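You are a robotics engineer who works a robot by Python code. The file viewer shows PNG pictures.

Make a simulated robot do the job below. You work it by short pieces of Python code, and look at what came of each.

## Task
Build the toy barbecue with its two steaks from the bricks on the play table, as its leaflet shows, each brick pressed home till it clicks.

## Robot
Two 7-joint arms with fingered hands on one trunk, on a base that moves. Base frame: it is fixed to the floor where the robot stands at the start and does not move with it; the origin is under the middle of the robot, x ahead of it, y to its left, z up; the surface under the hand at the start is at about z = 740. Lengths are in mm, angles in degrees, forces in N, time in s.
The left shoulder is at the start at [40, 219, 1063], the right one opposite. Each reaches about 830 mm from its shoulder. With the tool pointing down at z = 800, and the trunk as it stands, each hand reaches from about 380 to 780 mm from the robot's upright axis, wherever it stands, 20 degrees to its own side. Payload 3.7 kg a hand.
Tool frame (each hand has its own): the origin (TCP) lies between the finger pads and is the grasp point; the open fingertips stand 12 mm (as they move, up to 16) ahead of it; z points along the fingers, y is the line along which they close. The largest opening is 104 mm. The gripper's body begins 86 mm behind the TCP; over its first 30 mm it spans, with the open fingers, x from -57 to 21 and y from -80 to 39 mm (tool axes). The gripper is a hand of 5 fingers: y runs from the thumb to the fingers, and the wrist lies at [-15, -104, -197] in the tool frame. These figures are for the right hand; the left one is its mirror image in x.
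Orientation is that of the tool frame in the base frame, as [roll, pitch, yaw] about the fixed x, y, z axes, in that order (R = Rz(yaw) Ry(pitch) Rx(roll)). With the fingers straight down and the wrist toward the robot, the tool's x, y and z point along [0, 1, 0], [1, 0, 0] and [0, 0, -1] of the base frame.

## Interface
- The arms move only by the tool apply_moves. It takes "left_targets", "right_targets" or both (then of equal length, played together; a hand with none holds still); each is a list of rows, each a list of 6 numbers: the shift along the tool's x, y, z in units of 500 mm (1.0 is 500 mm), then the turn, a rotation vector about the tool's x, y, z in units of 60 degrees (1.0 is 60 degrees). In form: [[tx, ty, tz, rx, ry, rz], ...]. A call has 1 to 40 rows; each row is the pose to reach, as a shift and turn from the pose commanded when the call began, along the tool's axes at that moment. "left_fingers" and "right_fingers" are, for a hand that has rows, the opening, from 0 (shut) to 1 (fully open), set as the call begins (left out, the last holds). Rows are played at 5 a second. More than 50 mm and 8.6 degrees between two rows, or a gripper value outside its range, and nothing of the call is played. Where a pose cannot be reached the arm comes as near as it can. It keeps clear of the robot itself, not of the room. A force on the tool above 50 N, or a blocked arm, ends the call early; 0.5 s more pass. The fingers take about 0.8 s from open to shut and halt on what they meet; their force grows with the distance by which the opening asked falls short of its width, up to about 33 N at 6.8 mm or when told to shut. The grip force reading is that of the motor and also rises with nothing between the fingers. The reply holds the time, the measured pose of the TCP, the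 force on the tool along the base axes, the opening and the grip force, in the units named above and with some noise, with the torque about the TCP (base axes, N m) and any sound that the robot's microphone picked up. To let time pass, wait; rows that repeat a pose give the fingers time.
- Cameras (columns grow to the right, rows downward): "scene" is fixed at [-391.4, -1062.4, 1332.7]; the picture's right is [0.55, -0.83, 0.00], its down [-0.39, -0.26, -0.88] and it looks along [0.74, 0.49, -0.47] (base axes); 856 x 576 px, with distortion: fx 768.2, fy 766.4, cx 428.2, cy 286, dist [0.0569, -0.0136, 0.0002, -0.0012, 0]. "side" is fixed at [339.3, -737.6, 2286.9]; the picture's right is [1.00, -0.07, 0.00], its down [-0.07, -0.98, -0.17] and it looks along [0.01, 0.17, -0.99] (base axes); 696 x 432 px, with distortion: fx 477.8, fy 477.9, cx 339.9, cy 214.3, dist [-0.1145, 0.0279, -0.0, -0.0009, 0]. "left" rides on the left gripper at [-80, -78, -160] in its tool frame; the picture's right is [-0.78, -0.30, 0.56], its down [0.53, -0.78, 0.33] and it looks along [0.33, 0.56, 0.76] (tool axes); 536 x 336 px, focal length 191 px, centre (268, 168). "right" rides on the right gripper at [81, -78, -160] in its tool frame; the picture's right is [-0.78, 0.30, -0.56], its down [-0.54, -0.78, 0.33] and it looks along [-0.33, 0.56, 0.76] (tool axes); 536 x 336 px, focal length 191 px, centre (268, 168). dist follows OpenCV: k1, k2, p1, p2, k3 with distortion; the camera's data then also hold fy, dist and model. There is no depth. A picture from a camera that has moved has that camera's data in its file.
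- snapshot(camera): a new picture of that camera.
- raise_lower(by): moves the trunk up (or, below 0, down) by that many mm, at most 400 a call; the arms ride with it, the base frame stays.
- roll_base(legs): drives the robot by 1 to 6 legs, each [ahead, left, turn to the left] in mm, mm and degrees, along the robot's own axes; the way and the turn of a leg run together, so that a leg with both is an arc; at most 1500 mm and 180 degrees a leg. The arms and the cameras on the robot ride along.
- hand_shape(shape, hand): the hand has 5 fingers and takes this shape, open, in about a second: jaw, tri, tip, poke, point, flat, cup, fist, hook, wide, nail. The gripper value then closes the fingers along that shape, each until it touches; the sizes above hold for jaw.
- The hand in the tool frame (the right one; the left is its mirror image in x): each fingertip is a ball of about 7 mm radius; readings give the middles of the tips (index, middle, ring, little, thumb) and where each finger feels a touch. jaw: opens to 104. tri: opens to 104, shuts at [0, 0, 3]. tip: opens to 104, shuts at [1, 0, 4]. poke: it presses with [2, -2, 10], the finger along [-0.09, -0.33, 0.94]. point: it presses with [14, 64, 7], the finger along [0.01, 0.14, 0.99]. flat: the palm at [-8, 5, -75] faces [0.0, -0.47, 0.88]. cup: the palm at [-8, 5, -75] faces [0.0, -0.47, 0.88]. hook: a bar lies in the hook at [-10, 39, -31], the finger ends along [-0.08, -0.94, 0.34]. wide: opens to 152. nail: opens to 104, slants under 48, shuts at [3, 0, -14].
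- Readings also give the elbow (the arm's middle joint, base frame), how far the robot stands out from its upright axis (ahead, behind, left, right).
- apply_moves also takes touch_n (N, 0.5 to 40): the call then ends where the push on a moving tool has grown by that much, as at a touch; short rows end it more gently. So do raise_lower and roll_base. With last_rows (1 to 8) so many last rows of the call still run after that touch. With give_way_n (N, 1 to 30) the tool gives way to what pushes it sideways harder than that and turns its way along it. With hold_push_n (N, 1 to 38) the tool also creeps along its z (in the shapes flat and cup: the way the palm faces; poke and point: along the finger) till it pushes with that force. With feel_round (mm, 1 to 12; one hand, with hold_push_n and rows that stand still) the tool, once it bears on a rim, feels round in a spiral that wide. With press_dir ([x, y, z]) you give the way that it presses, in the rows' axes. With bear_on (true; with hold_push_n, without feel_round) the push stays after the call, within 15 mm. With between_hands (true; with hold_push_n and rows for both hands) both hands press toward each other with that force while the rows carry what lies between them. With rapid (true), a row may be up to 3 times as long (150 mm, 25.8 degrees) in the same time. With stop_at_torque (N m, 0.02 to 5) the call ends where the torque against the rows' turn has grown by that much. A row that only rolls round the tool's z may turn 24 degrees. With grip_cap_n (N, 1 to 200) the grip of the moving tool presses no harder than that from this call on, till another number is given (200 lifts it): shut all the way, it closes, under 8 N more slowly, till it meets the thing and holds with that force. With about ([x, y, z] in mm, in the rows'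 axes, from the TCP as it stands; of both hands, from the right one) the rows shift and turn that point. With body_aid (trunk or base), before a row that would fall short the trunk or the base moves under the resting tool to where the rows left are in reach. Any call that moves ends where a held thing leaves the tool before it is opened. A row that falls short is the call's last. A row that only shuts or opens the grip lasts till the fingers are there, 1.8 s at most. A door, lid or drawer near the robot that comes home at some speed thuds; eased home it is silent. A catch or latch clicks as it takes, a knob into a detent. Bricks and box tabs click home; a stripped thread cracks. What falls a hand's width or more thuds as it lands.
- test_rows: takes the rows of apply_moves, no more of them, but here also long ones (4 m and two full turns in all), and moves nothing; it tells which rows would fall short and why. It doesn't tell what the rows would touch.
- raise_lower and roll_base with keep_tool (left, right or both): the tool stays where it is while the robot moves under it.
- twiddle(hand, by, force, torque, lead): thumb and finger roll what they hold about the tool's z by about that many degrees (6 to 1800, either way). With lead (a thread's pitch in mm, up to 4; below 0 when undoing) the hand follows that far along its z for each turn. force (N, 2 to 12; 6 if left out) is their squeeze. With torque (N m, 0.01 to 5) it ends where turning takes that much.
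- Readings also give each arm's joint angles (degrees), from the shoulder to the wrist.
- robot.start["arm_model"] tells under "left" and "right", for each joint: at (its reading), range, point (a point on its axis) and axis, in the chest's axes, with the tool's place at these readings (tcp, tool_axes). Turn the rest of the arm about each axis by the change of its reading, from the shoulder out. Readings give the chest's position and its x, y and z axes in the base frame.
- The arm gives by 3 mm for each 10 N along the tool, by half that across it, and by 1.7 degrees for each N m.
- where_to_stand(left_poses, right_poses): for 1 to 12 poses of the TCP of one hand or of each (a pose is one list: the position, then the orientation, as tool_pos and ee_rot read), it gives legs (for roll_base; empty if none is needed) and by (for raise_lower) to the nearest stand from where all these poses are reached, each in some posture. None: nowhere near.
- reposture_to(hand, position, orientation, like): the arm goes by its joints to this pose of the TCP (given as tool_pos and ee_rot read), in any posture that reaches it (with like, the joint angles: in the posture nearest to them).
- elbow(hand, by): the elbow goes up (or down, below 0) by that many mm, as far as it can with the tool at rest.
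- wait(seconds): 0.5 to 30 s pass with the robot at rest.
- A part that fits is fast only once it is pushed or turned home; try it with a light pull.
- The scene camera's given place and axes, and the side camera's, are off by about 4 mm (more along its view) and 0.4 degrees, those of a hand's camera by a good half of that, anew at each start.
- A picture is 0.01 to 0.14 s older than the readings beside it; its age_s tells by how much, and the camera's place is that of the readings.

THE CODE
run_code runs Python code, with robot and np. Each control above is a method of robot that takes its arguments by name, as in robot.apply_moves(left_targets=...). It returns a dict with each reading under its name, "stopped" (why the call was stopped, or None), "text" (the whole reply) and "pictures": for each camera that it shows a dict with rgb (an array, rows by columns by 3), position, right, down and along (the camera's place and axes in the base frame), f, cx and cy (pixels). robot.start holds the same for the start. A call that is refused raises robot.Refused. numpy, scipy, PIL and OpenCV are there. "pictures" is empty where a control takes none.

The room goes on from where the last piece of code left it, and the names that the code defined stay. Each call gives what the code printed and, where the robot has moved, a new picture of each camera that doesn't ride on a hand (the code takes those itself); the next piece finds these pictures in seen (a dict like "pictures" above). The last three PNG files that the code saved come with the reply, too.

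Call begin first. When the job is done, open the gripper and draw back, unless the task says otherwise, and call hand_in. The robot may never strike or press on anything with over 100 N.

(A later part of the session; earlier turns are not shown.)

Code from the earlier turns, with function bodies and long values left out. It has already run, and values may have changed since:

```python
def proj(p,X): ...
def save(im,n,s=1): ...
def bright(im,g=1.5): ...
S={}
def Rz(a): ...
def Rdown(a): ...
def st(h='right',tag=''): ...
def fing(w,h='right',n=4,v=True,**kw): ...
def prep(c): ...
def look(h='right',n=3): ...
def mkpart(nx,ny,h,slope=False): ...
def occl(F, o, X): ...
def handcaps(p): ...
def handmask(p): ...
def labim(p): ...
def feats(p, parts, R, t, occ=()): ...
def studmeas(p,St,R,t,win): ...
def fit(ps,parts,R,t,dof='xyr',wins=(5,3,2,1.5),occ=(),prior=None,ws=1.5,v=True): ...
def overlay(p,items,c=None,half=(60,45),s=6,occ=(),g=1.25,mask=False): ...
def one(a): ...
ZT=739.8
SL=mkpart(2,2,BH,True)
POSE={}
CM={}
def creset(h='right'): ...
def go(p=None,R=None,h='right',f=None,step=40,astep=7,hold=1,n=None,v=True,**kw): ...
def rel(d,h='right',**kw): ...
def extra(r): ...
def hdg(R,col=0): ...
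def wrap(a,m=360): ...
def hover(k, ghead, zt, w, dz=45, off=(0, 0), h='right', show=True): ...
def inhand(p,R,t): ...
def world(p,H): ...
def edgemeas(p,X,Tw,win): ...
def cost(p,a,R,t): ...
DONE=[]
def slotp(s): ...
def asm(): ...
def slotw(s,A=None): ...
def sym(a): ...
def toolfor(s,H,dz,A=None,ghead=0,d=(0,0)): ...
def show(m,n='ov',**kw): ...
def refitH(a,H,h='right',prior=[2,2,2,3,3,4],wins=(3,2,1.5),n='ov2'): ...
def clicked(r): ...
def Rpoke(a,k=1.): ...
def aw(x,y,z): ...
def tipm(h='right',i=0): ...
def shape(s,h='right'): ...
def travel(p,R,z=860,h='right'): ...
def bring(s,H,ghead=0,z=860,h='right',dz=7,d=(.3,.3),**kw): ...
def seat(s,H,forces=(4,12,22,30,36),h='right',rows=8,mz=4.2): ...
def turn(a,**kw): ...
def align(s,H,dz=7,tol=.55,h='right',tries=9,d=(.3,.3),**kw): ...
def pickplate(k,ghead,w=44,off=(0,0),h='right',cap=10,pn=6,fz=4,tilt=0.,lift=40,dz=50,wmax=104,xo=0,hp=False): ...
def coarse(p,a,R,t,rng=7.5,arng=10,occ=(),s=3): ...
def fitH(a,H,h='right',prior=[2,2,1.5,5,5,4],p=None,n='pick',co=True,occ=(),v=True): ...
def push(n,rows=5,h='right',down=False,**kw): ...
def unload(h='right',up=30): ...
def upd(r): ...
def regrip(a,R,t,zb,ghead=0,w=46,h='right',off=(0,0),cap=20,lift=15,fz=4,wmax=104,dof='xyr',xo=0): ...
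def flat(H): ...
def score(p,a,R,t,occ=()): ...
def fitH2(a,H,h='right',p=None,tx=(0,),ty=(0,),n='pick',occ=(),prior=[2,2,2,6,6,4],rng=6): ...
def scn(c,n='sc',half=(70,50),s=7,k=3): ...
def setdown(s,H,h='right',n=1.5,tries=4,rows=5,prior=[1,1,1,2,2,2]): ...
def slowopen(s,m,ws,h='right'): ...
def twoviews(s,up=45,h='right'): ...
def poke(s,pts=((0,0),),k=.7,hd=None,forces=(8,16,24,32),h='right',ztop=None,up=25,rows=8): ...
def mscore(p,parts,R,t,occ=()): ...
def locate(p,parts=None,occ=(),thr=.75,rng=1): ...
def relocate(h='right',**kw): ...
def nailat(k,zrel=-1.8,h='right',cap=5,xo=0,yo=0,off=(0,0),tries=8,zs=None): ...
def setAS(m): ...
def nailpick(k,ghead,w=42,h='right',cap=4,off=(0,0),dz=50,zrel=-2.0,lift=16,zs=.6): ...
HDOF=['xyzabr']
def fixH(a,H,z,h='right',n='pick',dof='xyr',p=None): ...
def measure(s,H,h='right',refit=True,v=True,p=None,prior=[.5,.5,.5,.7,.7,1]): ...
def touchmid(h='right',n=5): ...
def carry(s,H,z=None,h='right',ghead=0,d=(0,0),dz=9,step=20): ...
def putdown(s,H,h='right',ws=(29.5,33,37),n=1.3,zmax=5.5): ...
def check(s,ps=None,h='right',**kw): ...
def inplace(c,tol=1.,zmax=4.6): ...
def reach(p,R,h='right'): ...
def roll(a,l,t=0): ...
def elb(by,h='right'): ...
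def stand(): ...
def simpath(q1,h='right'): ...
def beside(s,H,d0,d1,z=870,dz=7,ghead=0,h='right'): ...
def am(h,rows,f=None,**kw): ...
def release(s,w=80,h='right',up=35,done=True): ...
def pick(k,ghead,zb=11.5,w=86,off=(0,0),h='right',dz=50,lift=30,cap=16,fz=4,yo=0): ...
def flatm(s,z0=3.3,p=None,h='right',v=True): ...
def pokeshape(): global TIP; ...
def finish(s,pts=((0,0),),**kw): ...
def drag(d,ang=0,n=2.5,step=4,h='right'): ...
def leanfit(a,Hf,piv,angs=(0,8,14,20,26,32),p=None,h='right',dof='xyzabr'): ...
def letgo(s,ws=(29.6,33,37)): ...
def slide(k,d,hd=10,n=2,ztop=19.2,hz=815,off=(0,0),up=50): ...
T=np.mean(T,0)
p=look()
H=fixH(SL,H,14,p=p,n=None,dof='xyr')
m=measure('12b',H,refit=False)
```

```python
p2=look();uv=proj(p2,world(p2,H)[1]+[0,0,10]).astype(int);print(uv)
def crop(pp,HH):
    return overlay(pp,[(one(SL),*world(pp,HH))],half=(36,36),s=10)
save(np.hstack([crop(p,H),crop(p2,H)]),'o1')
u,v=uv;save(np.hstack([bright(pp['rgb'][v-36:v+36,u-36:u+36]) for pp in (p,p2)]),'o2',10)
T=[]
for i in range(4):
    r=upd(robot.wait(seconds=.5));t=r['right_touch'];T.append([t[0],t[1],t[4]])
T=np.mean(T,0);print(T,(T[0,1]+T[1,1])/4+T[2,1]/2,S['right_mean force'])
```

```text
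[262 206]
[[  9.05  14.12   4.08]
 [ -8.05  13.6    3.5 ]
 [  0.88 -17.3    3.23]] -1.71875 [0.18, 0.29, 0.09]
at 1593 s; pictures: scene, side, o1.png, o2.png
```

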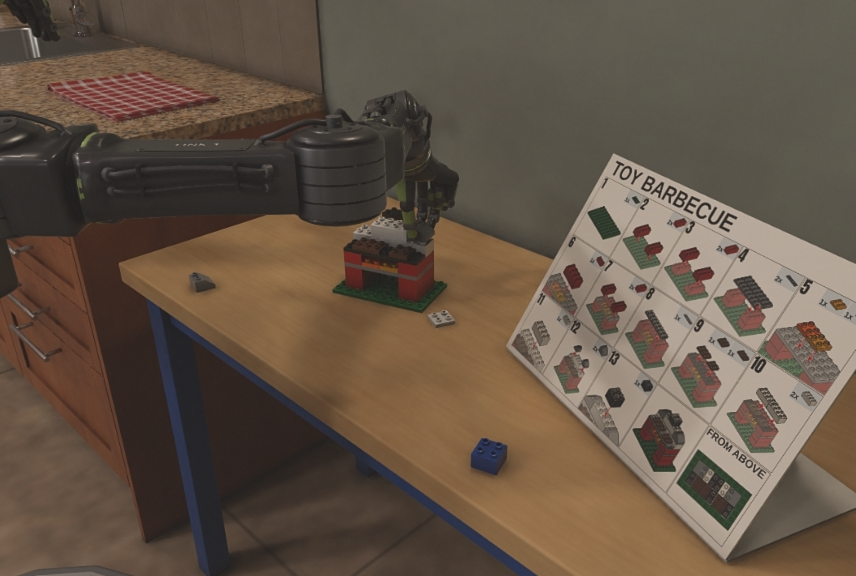

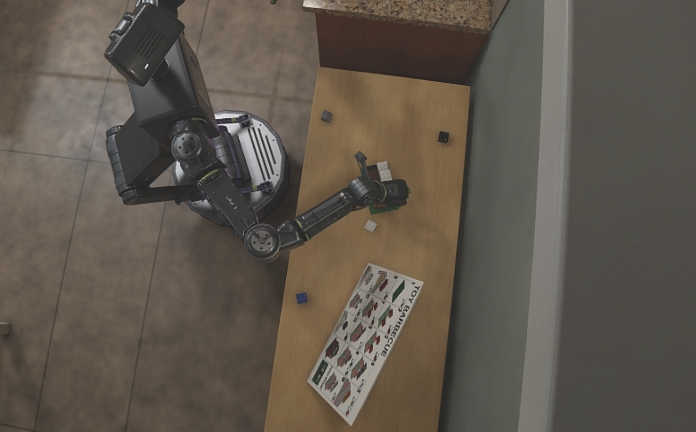

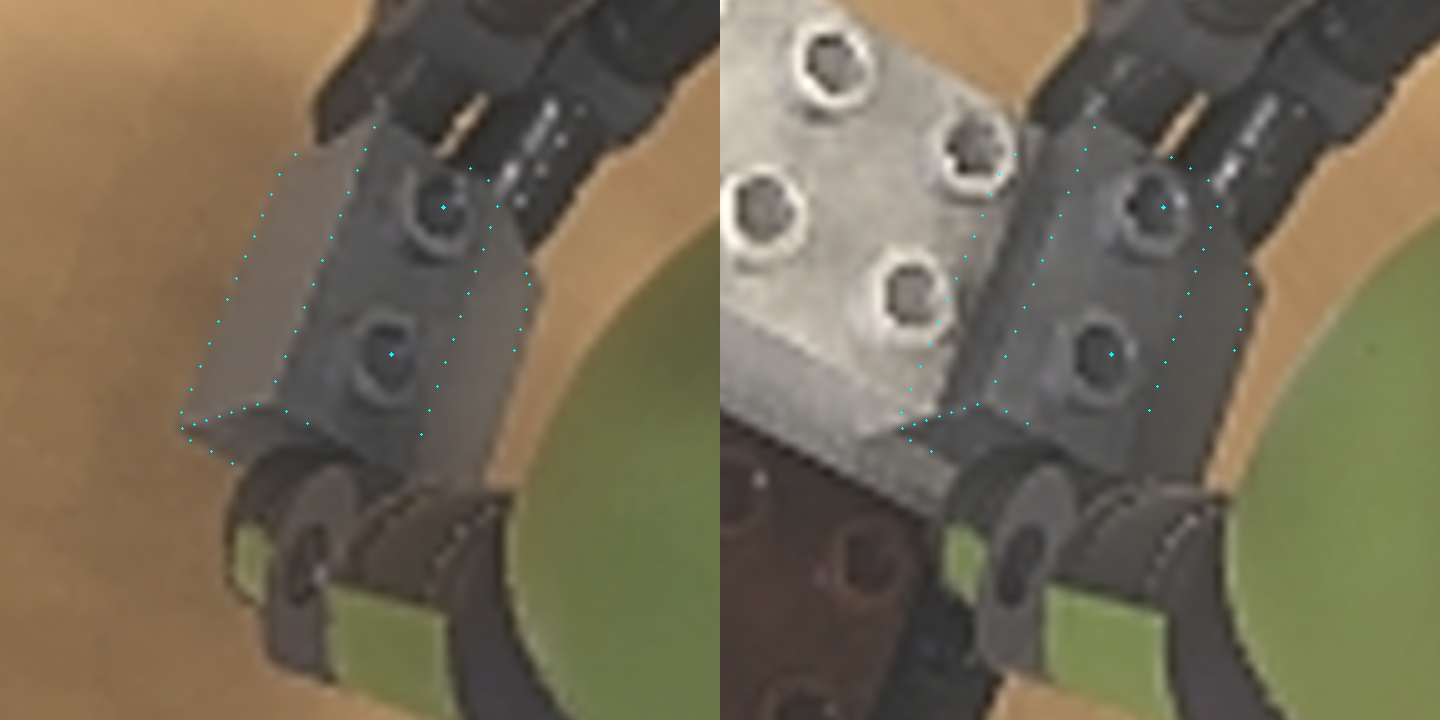

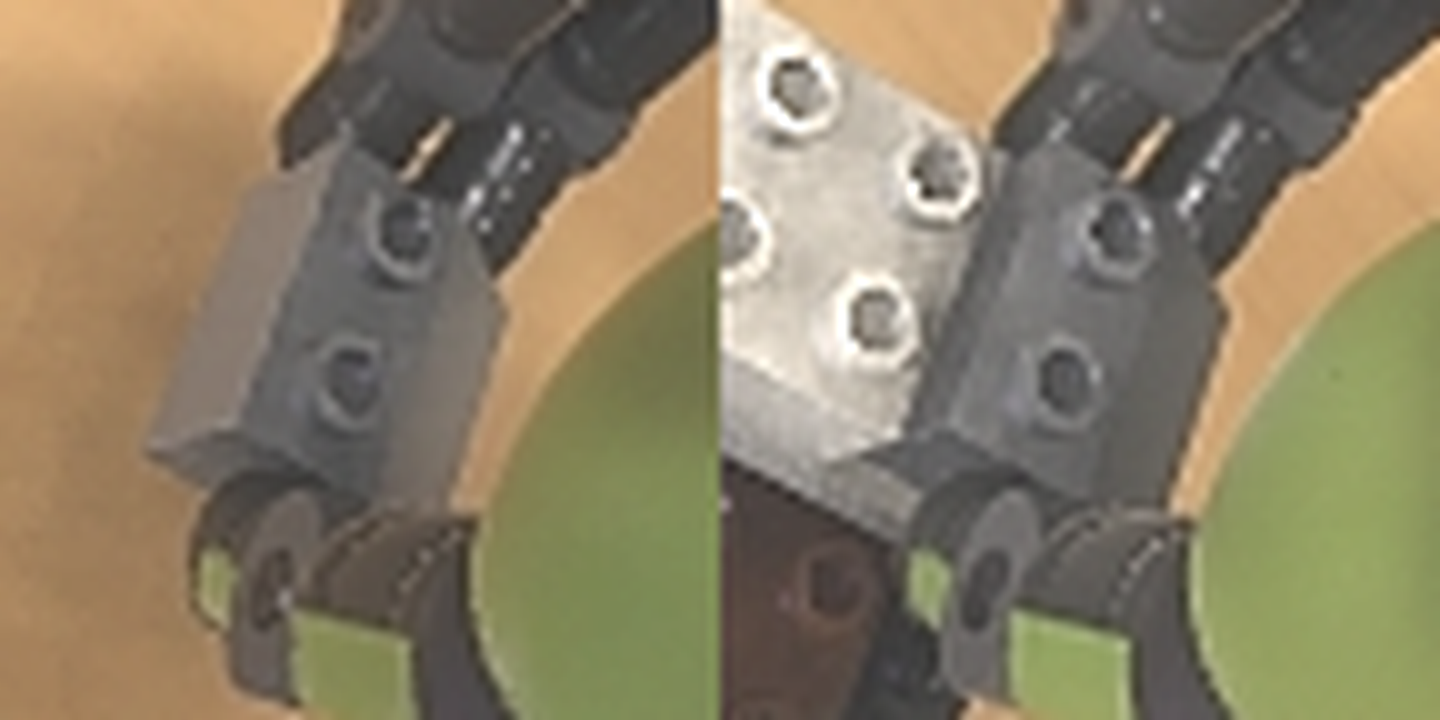

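```python
H=inhand(p2,*[measure('12b',H,p=p2)[k] for k in('Rh','th')]);print(H[1])
for n in (3,9,14,18):
    r=push(n,8);m=measure('12b',H)
    if clicked(r): print('clicked');break
    if n>=9 and m['e'][2]>3.9: print('not in');break
show(m,half=(70,50),s=8)
```

```text
12b err [0.33 0.77 7.09] yaw -0.41 lean [0.06 0.31] base [ 490.12 -397.1   739.84] -81.94 sc 1.28 1.19
12b err [0.33 0.77 7.09] yaw -0.41 lean [0.06 0.31] base [ 490.12 -397.1   739.84] -81.94 sc 1.28 1.19
[-2.72 -2.02 14.  ]
push3 t1594.8 r [513.9, -438.4, 845.5] hd7.8 [-179.8, -0.1] F [0.04, 0.4, 1.3] w 24.2 g 11.7  ['right_touch: [[9.1, 14.7, 3.7], [-9.3, 14.6, 3.6], -, -, [0.1, -17.4, 3.5]]']
12b err [-1.58 -0.26  3.26] yaw 0.66 lean [0.09 0.22] base [ 490.46 -397.21  738.24] -81.94 sc 1.27 0.41
push9 t1596.7 r [514.3, -438.6, 845.2] hd8.2 [179.7, -0.2] F [-1.02, -0.15, 7.5] w 24.4 g 11.9  ['right_touch: [[8.3, 13.8, 3.4], [-8.4, 14.0, 4.0], -, -, [-0.2, -17.0, 2.8]]']
12b err [-1.26  0.05  2.1 ] yaw 0.54 lean [ 0.24 -0.29] base [ 490.46 -396.93  739.13] -81.91 sc 1.27 0.71
   >> 1598.5 heard: click
push14 t1598.5 r [514.2, -438.1, 841.0] hd8.1 [179.5, -0.2] F [-1.81, -0.4, 11.19] w 25.0 g 12.1  ['right_touch: [[7.7, 14.1, 4.3], [-9.1, 13.9, 4.3], -, -, [-0.4, -17.9, 2.0]]', 'heard: click']
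12b err [ 0.13  0.95 -1.36] yaw 0.32 lean [ 0.26 -0.49] base [ 490.4  -396.84  739.1 ] -81.97 sc 1.30 1.39
clicked
at 1598 s; pictures: scene, side, ov.png
```

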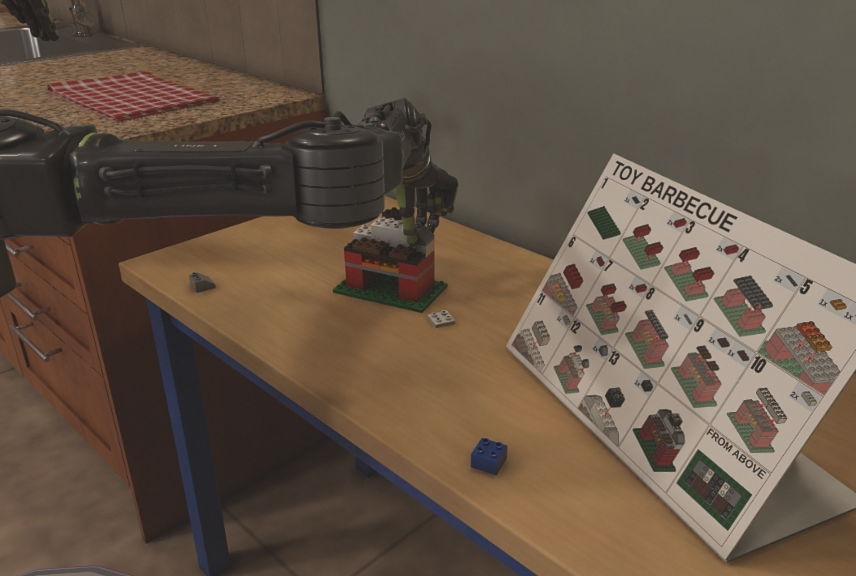

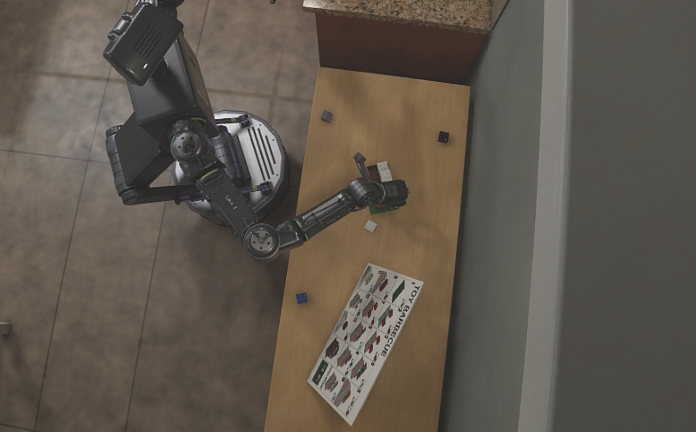

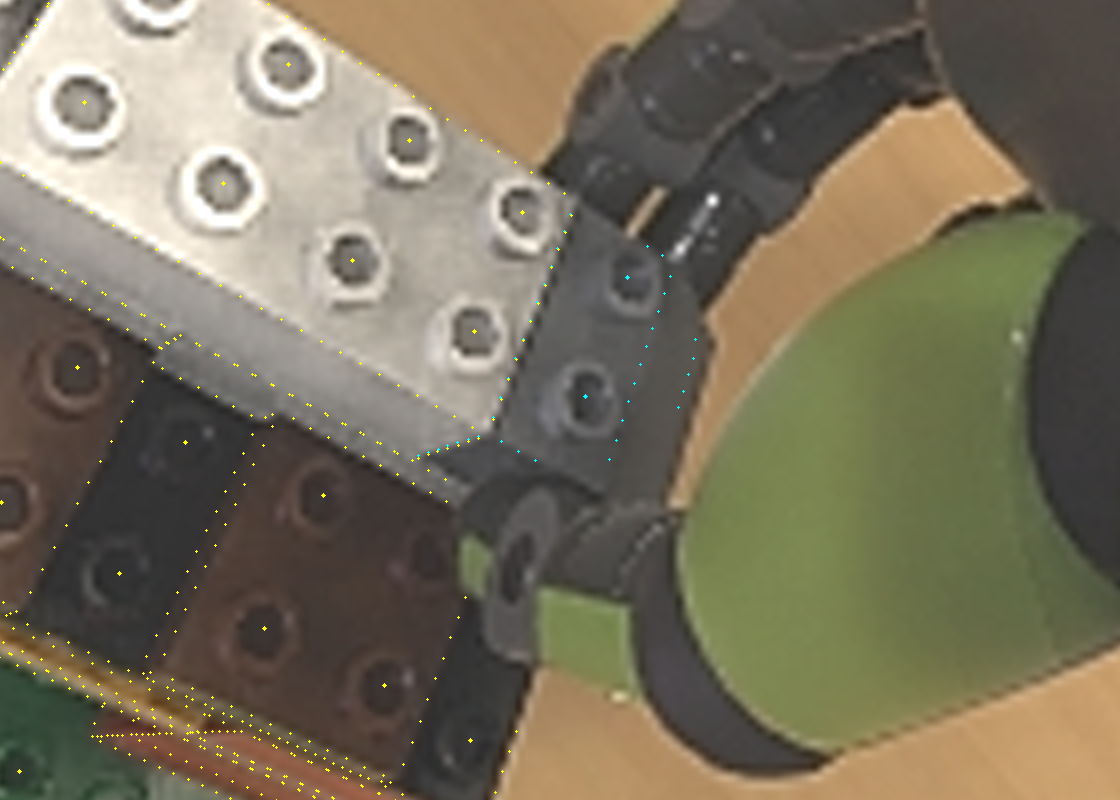

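```python
c=release('12b',w=46);print(DONE)
reach([334,-134,754],Rdown(66))
go([400,-250,900],Rdown(30),v=False,hold=0);go([334,-134,830],Rdown(66),f=52/104)
print(S['right_joint angles'],S['right_elbow'])
```

```text
check 12b err [1.18 0.35 1.18] yaw -0.91 lean [-3.95 -3.07] base [ 490.52 -397.58  739.8 ] -81.92 moved 0.6 score [0.52 1.31]
['2a', '2b', '3a', '3b', '4f', '4b', '5o', '5y', '6', '7a', '7b', '8', '9a', '9b', '10a', '10b', '11', '12b']
every row is in reach
right fingertips at the last pose, as now bent (base frame): [[339.0, -104.0, 748.0], [354.0, -110.0, 748.0], [354.0, -151.0, 808.0], [364.0, -156.0, 814.0], [321.0, -164.0, 749.0]]
 t1611.1 r [335.6, -132.8, 827.9] hd66.0 [180.0, 0.4] F [-0.4, 0.5, 0.8] w 50.7 g 0.1  
[85.6, 54.4, -96.2, 118.0, 71.9, -46.8, 17.8] [229.5, -515.2, 1064.7]
at 1611 s; pictures: scene, side, ov.png
```

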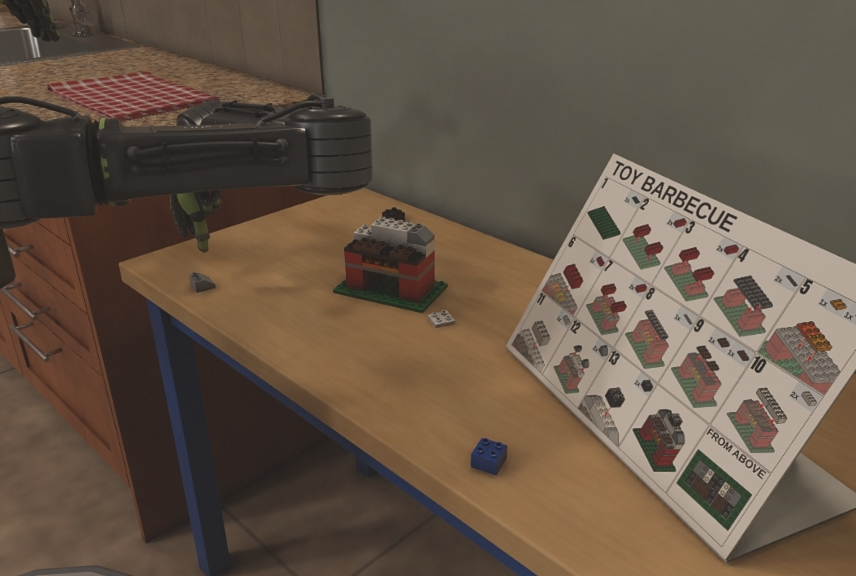

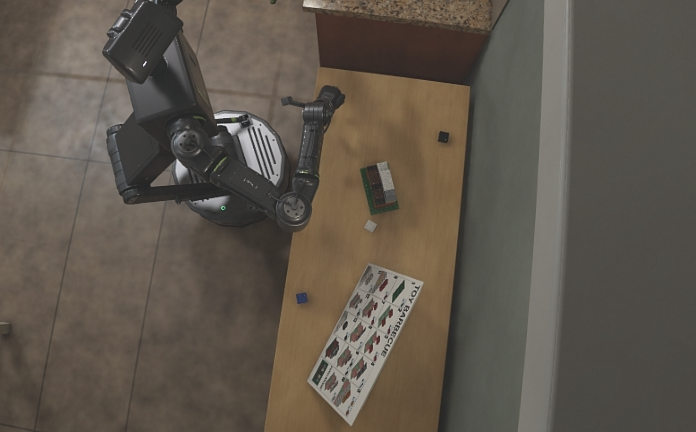

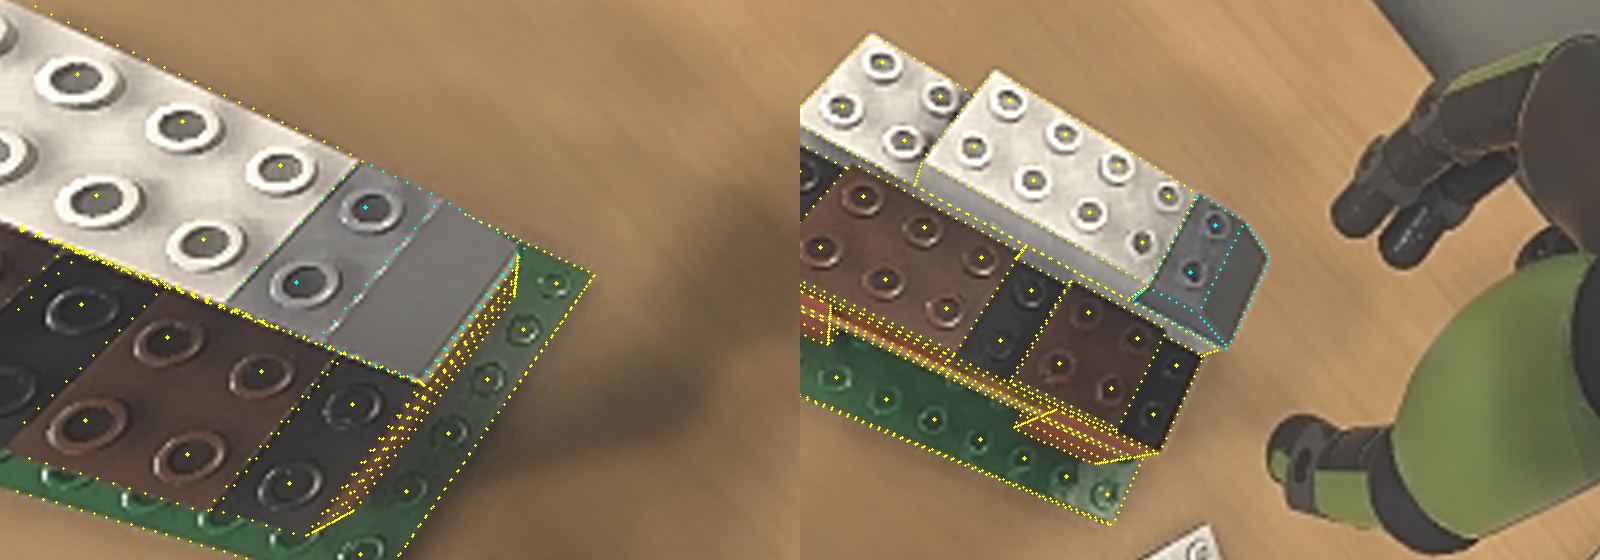

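```python
H=pick('O',66,zb=10.3,w=52,cap=10,off=(-4,0),yo=-1,lift=14)
H=fixH(SL,H,14,n=None)
Rg=Rdown(85);tp=np.array([415,-185,ZT+14+10.])
reach(tp,Rg)
go(tp,Rg,step=20,astep=5,hold=2)
r=go(tp-[0,0,7],Rg,step=3,touch_n=1.5,v=False)
for i in range(3):
    r=push(1.5,5,down=True)
    if r['right_mean force'][2]>.7: break
p=look();R_,t_=world(p,H)
for w in (29,34,50): fing(w,n=2,v=False)
creset('right');rel((0,0,50),step=10,hold=2,v=False)
p=look();POSE['O']=fit(p,one(SL),Rz(hdg(R_)),np.r_[t_[:2],ZT],'xyr',wins=(4,3,2,1.5));print(score(p,SL,*POSE['O']))
save(overlay(p,[(one(SL),*POSE['O'])],half=(60,45),s=6),'ov');print(S['right_joint angles'],S['right_elbow'])
```

```text
fit [ 334.37 -134.18  739.8 ] ang [  0.    0.  -23.2] n 174 studs 4 med 0.24 p80 0.58
pick err [-0.31  1.82 -2.04]
pick err [0.1  0.77 0.52]
 t1617.6 r [330.5, -133.1, 755.1] hd66.5 [-180.0, 0.3] F [-0.2, 0.1, -0.01] w 23.9 g 9.6  ['right_touch: [[8.7, 15.6, 4.7], [-10.1, 14.8, 3.9], -, -, [-0.3, -17.0, 2.7]]']
H0 [-3.84 -0.24 14.83] [-3.84 -0.93 14.83]
 t1618.5 r [330.5, -133.1, 767.9] hd66.5 [179.9, 0.3] F [-0.01, 0.3, -0.22] w 23.9 g 10.7  ['right_touch: [[9.3, 15.3, 4.1], [-9.3, 15.0, 3.6], -, -, [0.2, -17.4, 3.1]]']
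H [-4.16 -0.92 14.67] lean [ 2.16 -0.7 ] yaw -178.3 score 1.36
H [-3.62 -1.38 14.  ] lean [0. 0.] yaw -178.0 score 0.69
every row is in reach
right fingertips at the last pose, as now bent (base frame): [[408.0, -165.0, 758.0], [425.0, -167.0, 758.0], [440.0, -192.0, 827.0], [452.0, -193.0, 832.0], [413.0, -207.0, 759.0]]
 t1620.1 r [413.2, -186.4, 761.7] hd85.1 [-179.8, -0.4] F [0.41, -0.12, 0.36] w 23.3 g 10.0  ['right_touch: [[7.6, 15.3, 3.7], [-9.2, 14.8, 4.6], -, -, [-1.2, -17.3, 3.6]]']
push1.5 t1622.5 r [414.2, -185.0, 755.0] hd85.1 [-179.8, -0.4] F [-0.61, 0.27, 1.06] w 23.2 g 10.0  ['right_touch: [[7.5, 14.4, 3.5], [-7.7, 15.1, 5.2], -, -, [0.7, -16.7, 3.2]]']
fit [ 418.97 -185.56  739.8 ] ang [ 0.    0.   -5.36] n 74 studs 2 med 0.18 p80 0.47
1.037700856353512
[81.2, 53.1, -91.6, 91.1, 108.5, -51.6, -41.7] [232.2, -508.0, 1047.7]
at 1627 s; pictures: scene, side, pick.png, ov.png
```

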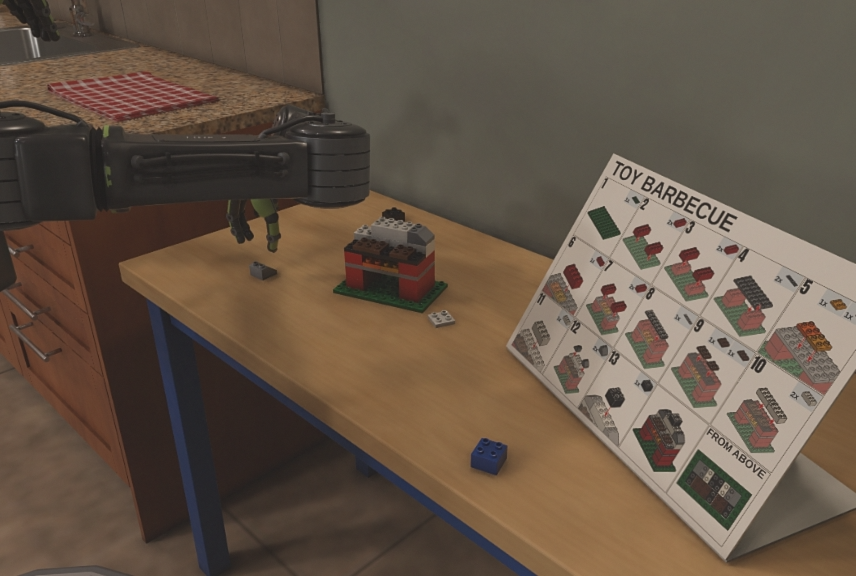

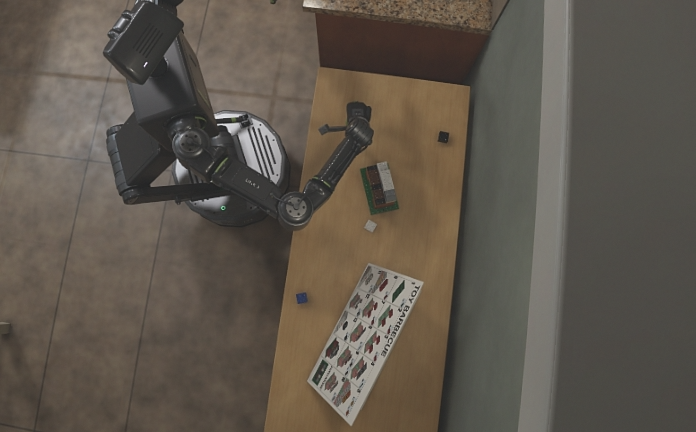

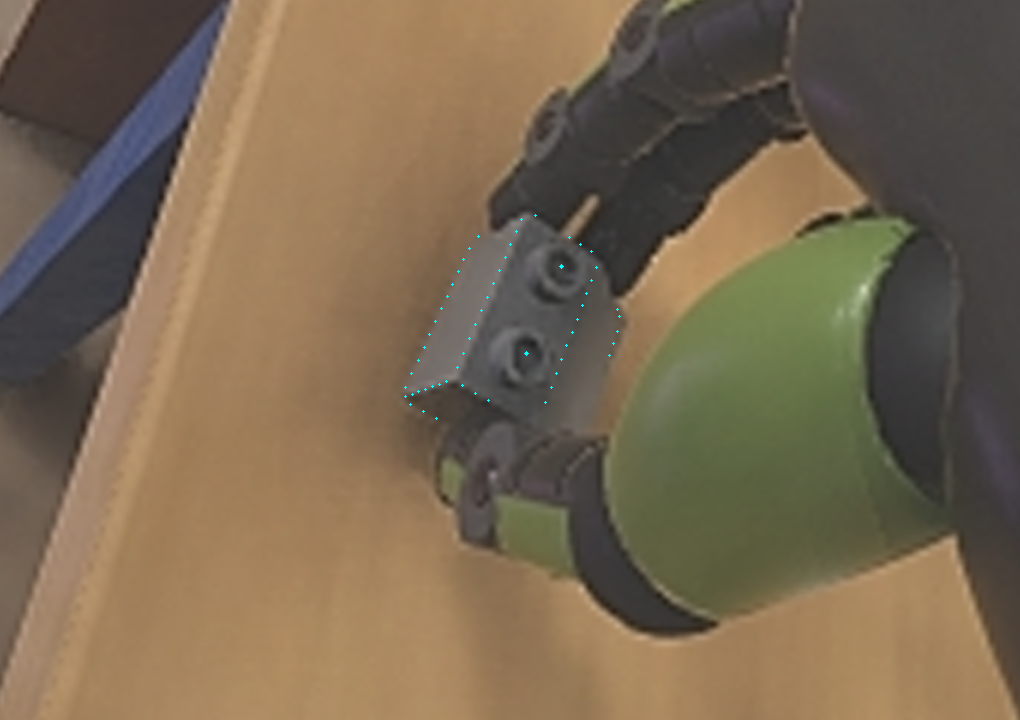

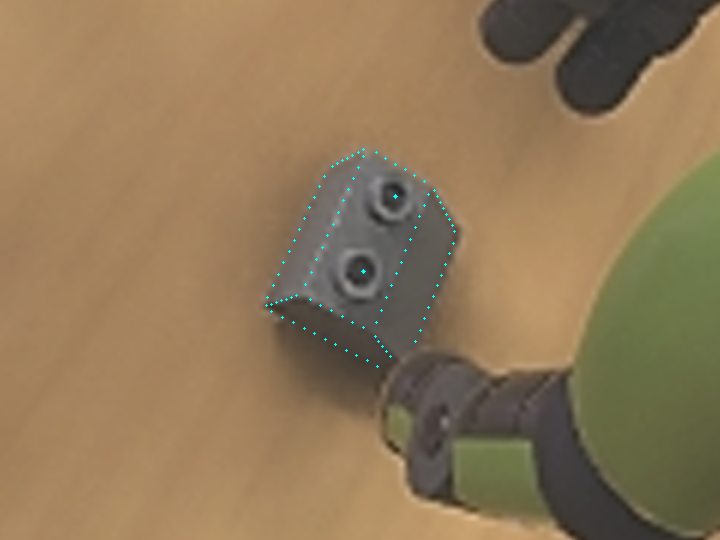

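```python
tg,Rg=hover('O',-5,ZT+15,52,dz=50,show=False)
r=go(tg,Rg,step=6,touch_n=2,hold=2);assert not r['stopped']
fing(0,n=8,grip_cap_n=2.5);a=look()
creset('right');c=CM['right']
r=go(None,Rz(80)@c['R'],astep=5,hold=2);b=look()
for w in (27,32,38,52): fing(w,n=2,v=False)
creset('right');rel((0,0,50),step=10,hold=2,v=False)
p=look();R_,t_=coarse(p,SL,Rz(75),np.r_[tg[:2],ZT],rng=8,arng=21);POSE['O']=fit(p,one(SL),R_,t_,'xyr',wins=(3,2,1.5));print(score(p,SL,*POSE['O']))
save(overlay(p,[(one(SL),*POSE['O'])],half=(60,45),s=6),'ov');save(np.hstack([x['rgb'][150:270,200:340] for x in (a,b)]),'o1',5);print(S['right_joint angles'],S['right_elbow'])
```

```text
fit [ 418.84 -186.02  739.8 ] ang [ 0.    0.   -5.47] n 164 studs 4 med 0.12 p80 0.88
 t1633.4 r [418.0, -186.6, 754.0] hd-5.3 [179.8, 0.0] F [0.19, 0.34, -0.3] w 51.9 g 0.0  
 t1636.4 r [417.4, -186.6, 754.8] hd-5.3 [179.7, 0.0] F [-0.07, 0.01, 1.0] w 25.7 g 2.8  ['right_touch: [[7.8, 14.4, 8.3], [-9.4, 15.4, 7.8], -, -, [0.4, -17.3, 3.5]]']
 t1640.1 r [418.6, -185.6, 756.4] hd74.6 [179.3, -0.3] F [0.37, -0.47, 2.34] w 23.7 g 2.6  ['right_touch: [[8.7, 14.2, 8.2], [-8.3, 13.9, 9.1], -, -, [-1.2, -16.4, 3.8]]']
fit [ 421.14 -186.78  739.8 ] ang [ 0.    0.   71.71] n 80 studs 2 med 0.17 p80 0.78
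1.1664044017086932
[89.8, 54.9, -103.2, 95.9, 105.7, -42.0, -27.7] [231.1, -515.3, 1071.9]
at 1645 s; pictures: scene, side, ov.png, o1.png
```

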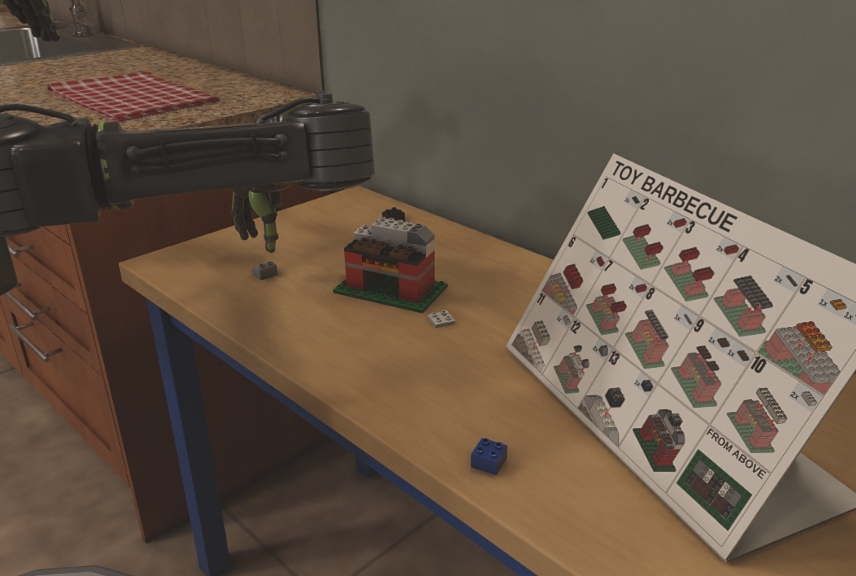

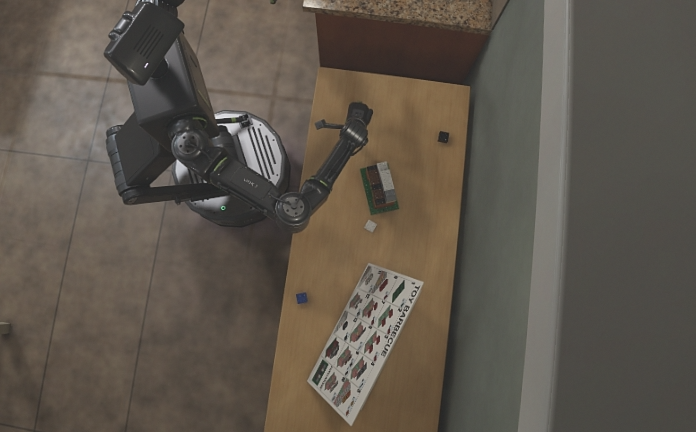

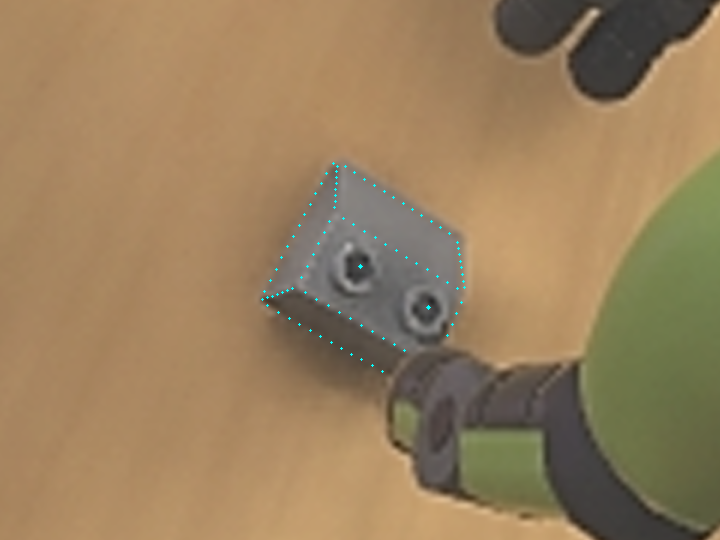

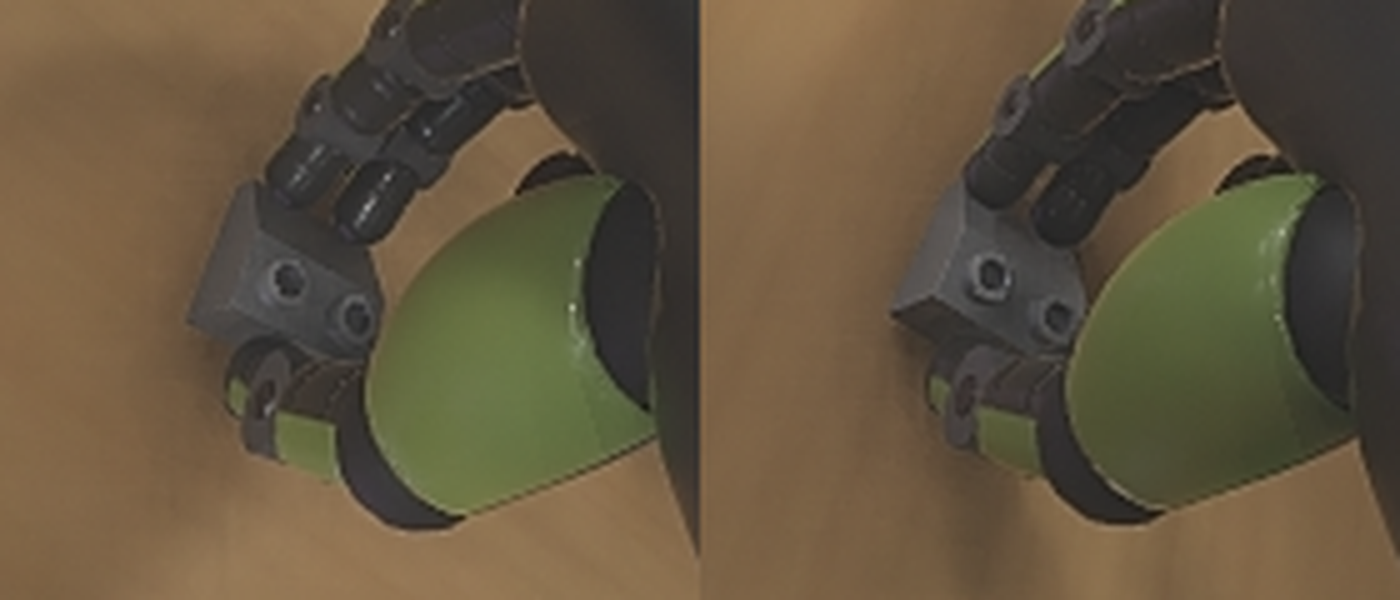

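```python
H=pick('O',-18,zb=10.3,w=52,cap=12,off=(-3.3,0),yo=-1)
T=[]
for i in range(4):
    r=upd(robot.wait(seconds=.5));t=r['right_touch'];T.append([t[0],t[1],t[4]])
T=np.mean(T,0);print(T,(T[0,1]+T[1,1])/4+T[2,1]/2)
p=look()
for z in (13,14,15): Hz2=fixH(SL,H,z,p=p,n=None,dof='xyabr')
```

```text
fit [ 420.   -187.39  739.8 ] ang [ 0.    0.   71.62] n 176 studs 4 med 0.17 p80 0.69
pick err [-0.43 -0.25 -0.98]
pick err [-0.59 -0.06 -0.69]
 t1654.2 r [419.7, -190.7, 753.5] hd-18.1 [179.9, 0.4] F [0.05, 0.17, 0.09] w 27.4 g 11.8  ['right_touch: [[9.1, 16.4, 4.3], [-9.1, 17.0, 4.0], -, -, [0.0, -15.9, 3.1]]']
H0 [ 2.81 -1.02 13.59] [ 2.81  0.47 13.59]
 t1655.5 r [418.5, -191.1, 785.9] hd-18.1 [179.9, 0.3] F [-0.3, 0.12, -0.27] w 27.3 g 12.3  ['right_touch: [[8.0, 14.2, 3.7], [-8.0, 15.3, 3.2], -, -, [1.0, -16.6, 2.9]]']
H [ 2.64 -0.63 13.39] lean [2.26 0.48] yaw 1.4 score 1.38
[[  8.1   15.2    4.57]
 [ -8.4   16.18   2.67]
 [  0.8  -16.18   3.15]] -0.24375000000000036
H [ 2.29 -0.7  13.  ] lean [2.57 0.31] yaw 0.8 score 1.44
H [ 1.71 -0.13 14.  ] lean [ 2.28 -0.11] yaw -0.3 score 1.43
H [ 1.24  0.35 15.  ] lean [ 1.74 -0.16] yaw -1.2 score 1.44
at 1658 s; pictures: scene, side, pick.png
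```

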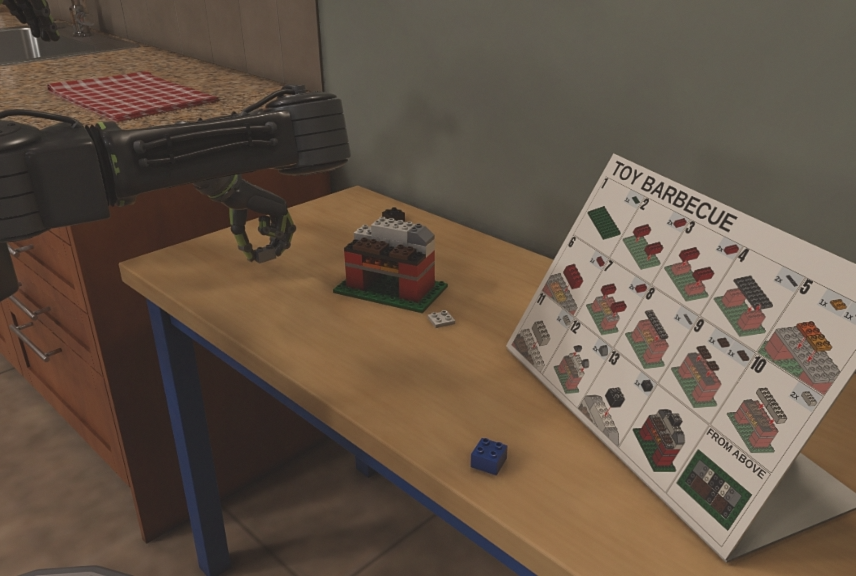

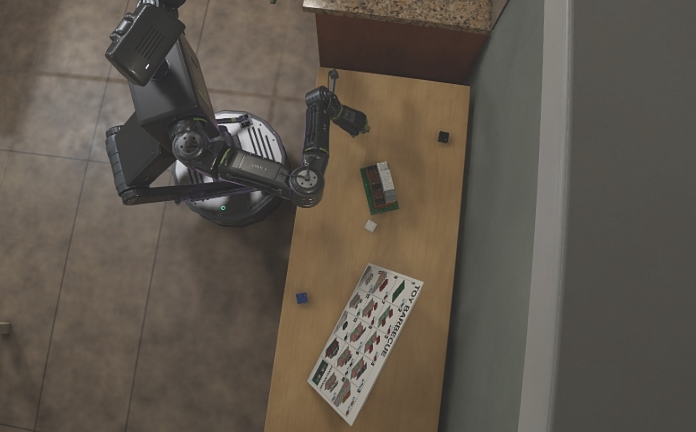

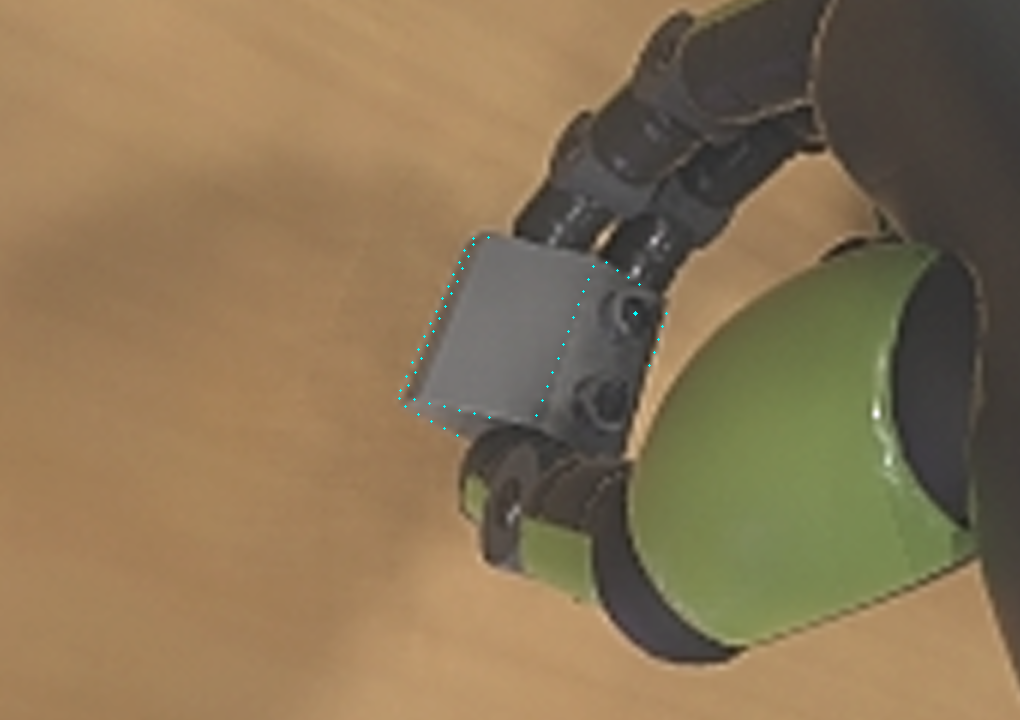

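```python
H=fixH(SL,H,13.9,p=p,n=None,dof='xyabr');HDOF[0]='xy'
m=beside('12a',H,(-3,0),(-.4,.3),z=888,dz=7,ghead=8)
st();print(S['right_joint angles'],S['right_elbow']);m0=measure('12a',H,refit=False)
```

```text
H [ 1.78 -0.2  13.9 ] lean [ 2.31 -0.02] yaw -0.1 score 1.43
12a err [-4.84 -2.31 33.91] yaw -0.26 lean [0.24 0.29] base [ 489.62 -397.9   739.88] -81.73 sc 1.05 0.46
12a err [-3.56 -2.88 26.47] yaw -0.06 lean [0.09 0.02] base [ 489.41 -398.18  739.91] -81.73 sc 1.14 0.47
 t1665.8 r [497.3, -347.3, 851.7] hd8.1 [-180.0, -2.5] F [0.6, -0.4, 1.4] w 27.5 g 12.0 STOP:stopped in row 6 (right hand): the force on the tool changed by as much as was asked; the commanded pose now lies on the row's line, as far along as the tool got ['right_touch: [[8.5, 14.9, 3.8], [-9.0, 15.9, 3.4], -, -, [0.4, -15.6, 2.3]]']
Traceback (most recent call last):
  File "code169", line 2, in <module>
    m=beside('12a',H,(-3,0),(-.4,.3),z=888,dz=7,ghead=8)
  File "code83", line 8, in beside
    if r['stopped']: raise Exception('touched')
                     ^^^^^^^^^^^^^^^^^^^^^^^^^^
Exception: touched
at 1666 s; pictures: scene, side
```

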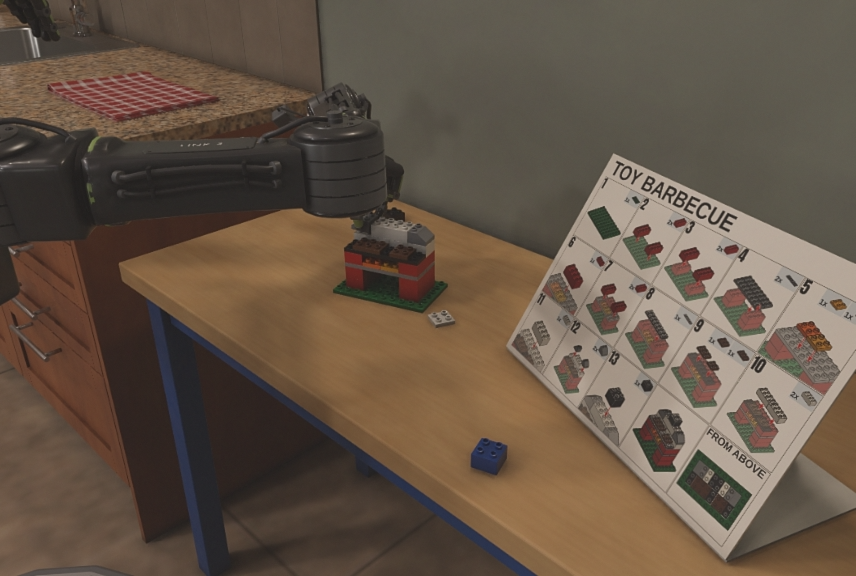

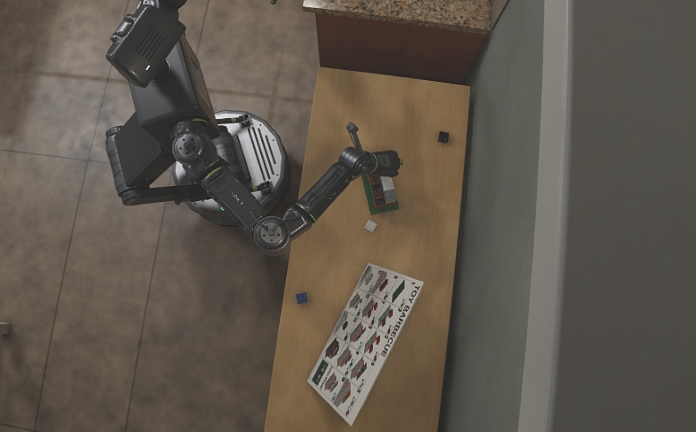

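```python
p3=look();m=measure('12a',H,refit=False,p=p3)
save(np.hstack([overlay(p3,[(one(SL),m['Rh'],m['th']),(asm(),*m['A'])],half=(55,45),s=8),overlay(p3,[(one(SL),m['Rh'],m['th'])][:1],half=(36,45),s=8)]),'ov')
save(np.hstack([bright(pp['rgb'][165:250,215:300]) for pp in (p,p3)]),'o2',9)
r=upd(robot.wait(seconds=1));print(r['right_mean force'],r['right_touch'])
```

```text
12a err [-2.98 -0.18  8.24] yaw -0.16 lean [ 0.17 -0.04] base [ 488.86 -397.07  739.87] -81.61 sc 1.11 0.15
[0.31, 0.17, 0.55] [[8.0, 15.1, 4.0], [-9.3, 15.5, 2.9], None, None, [-0.1, -16.0, 3.0]]
at 1667 s; pictures: scene, side, ov.png, o2.png
```

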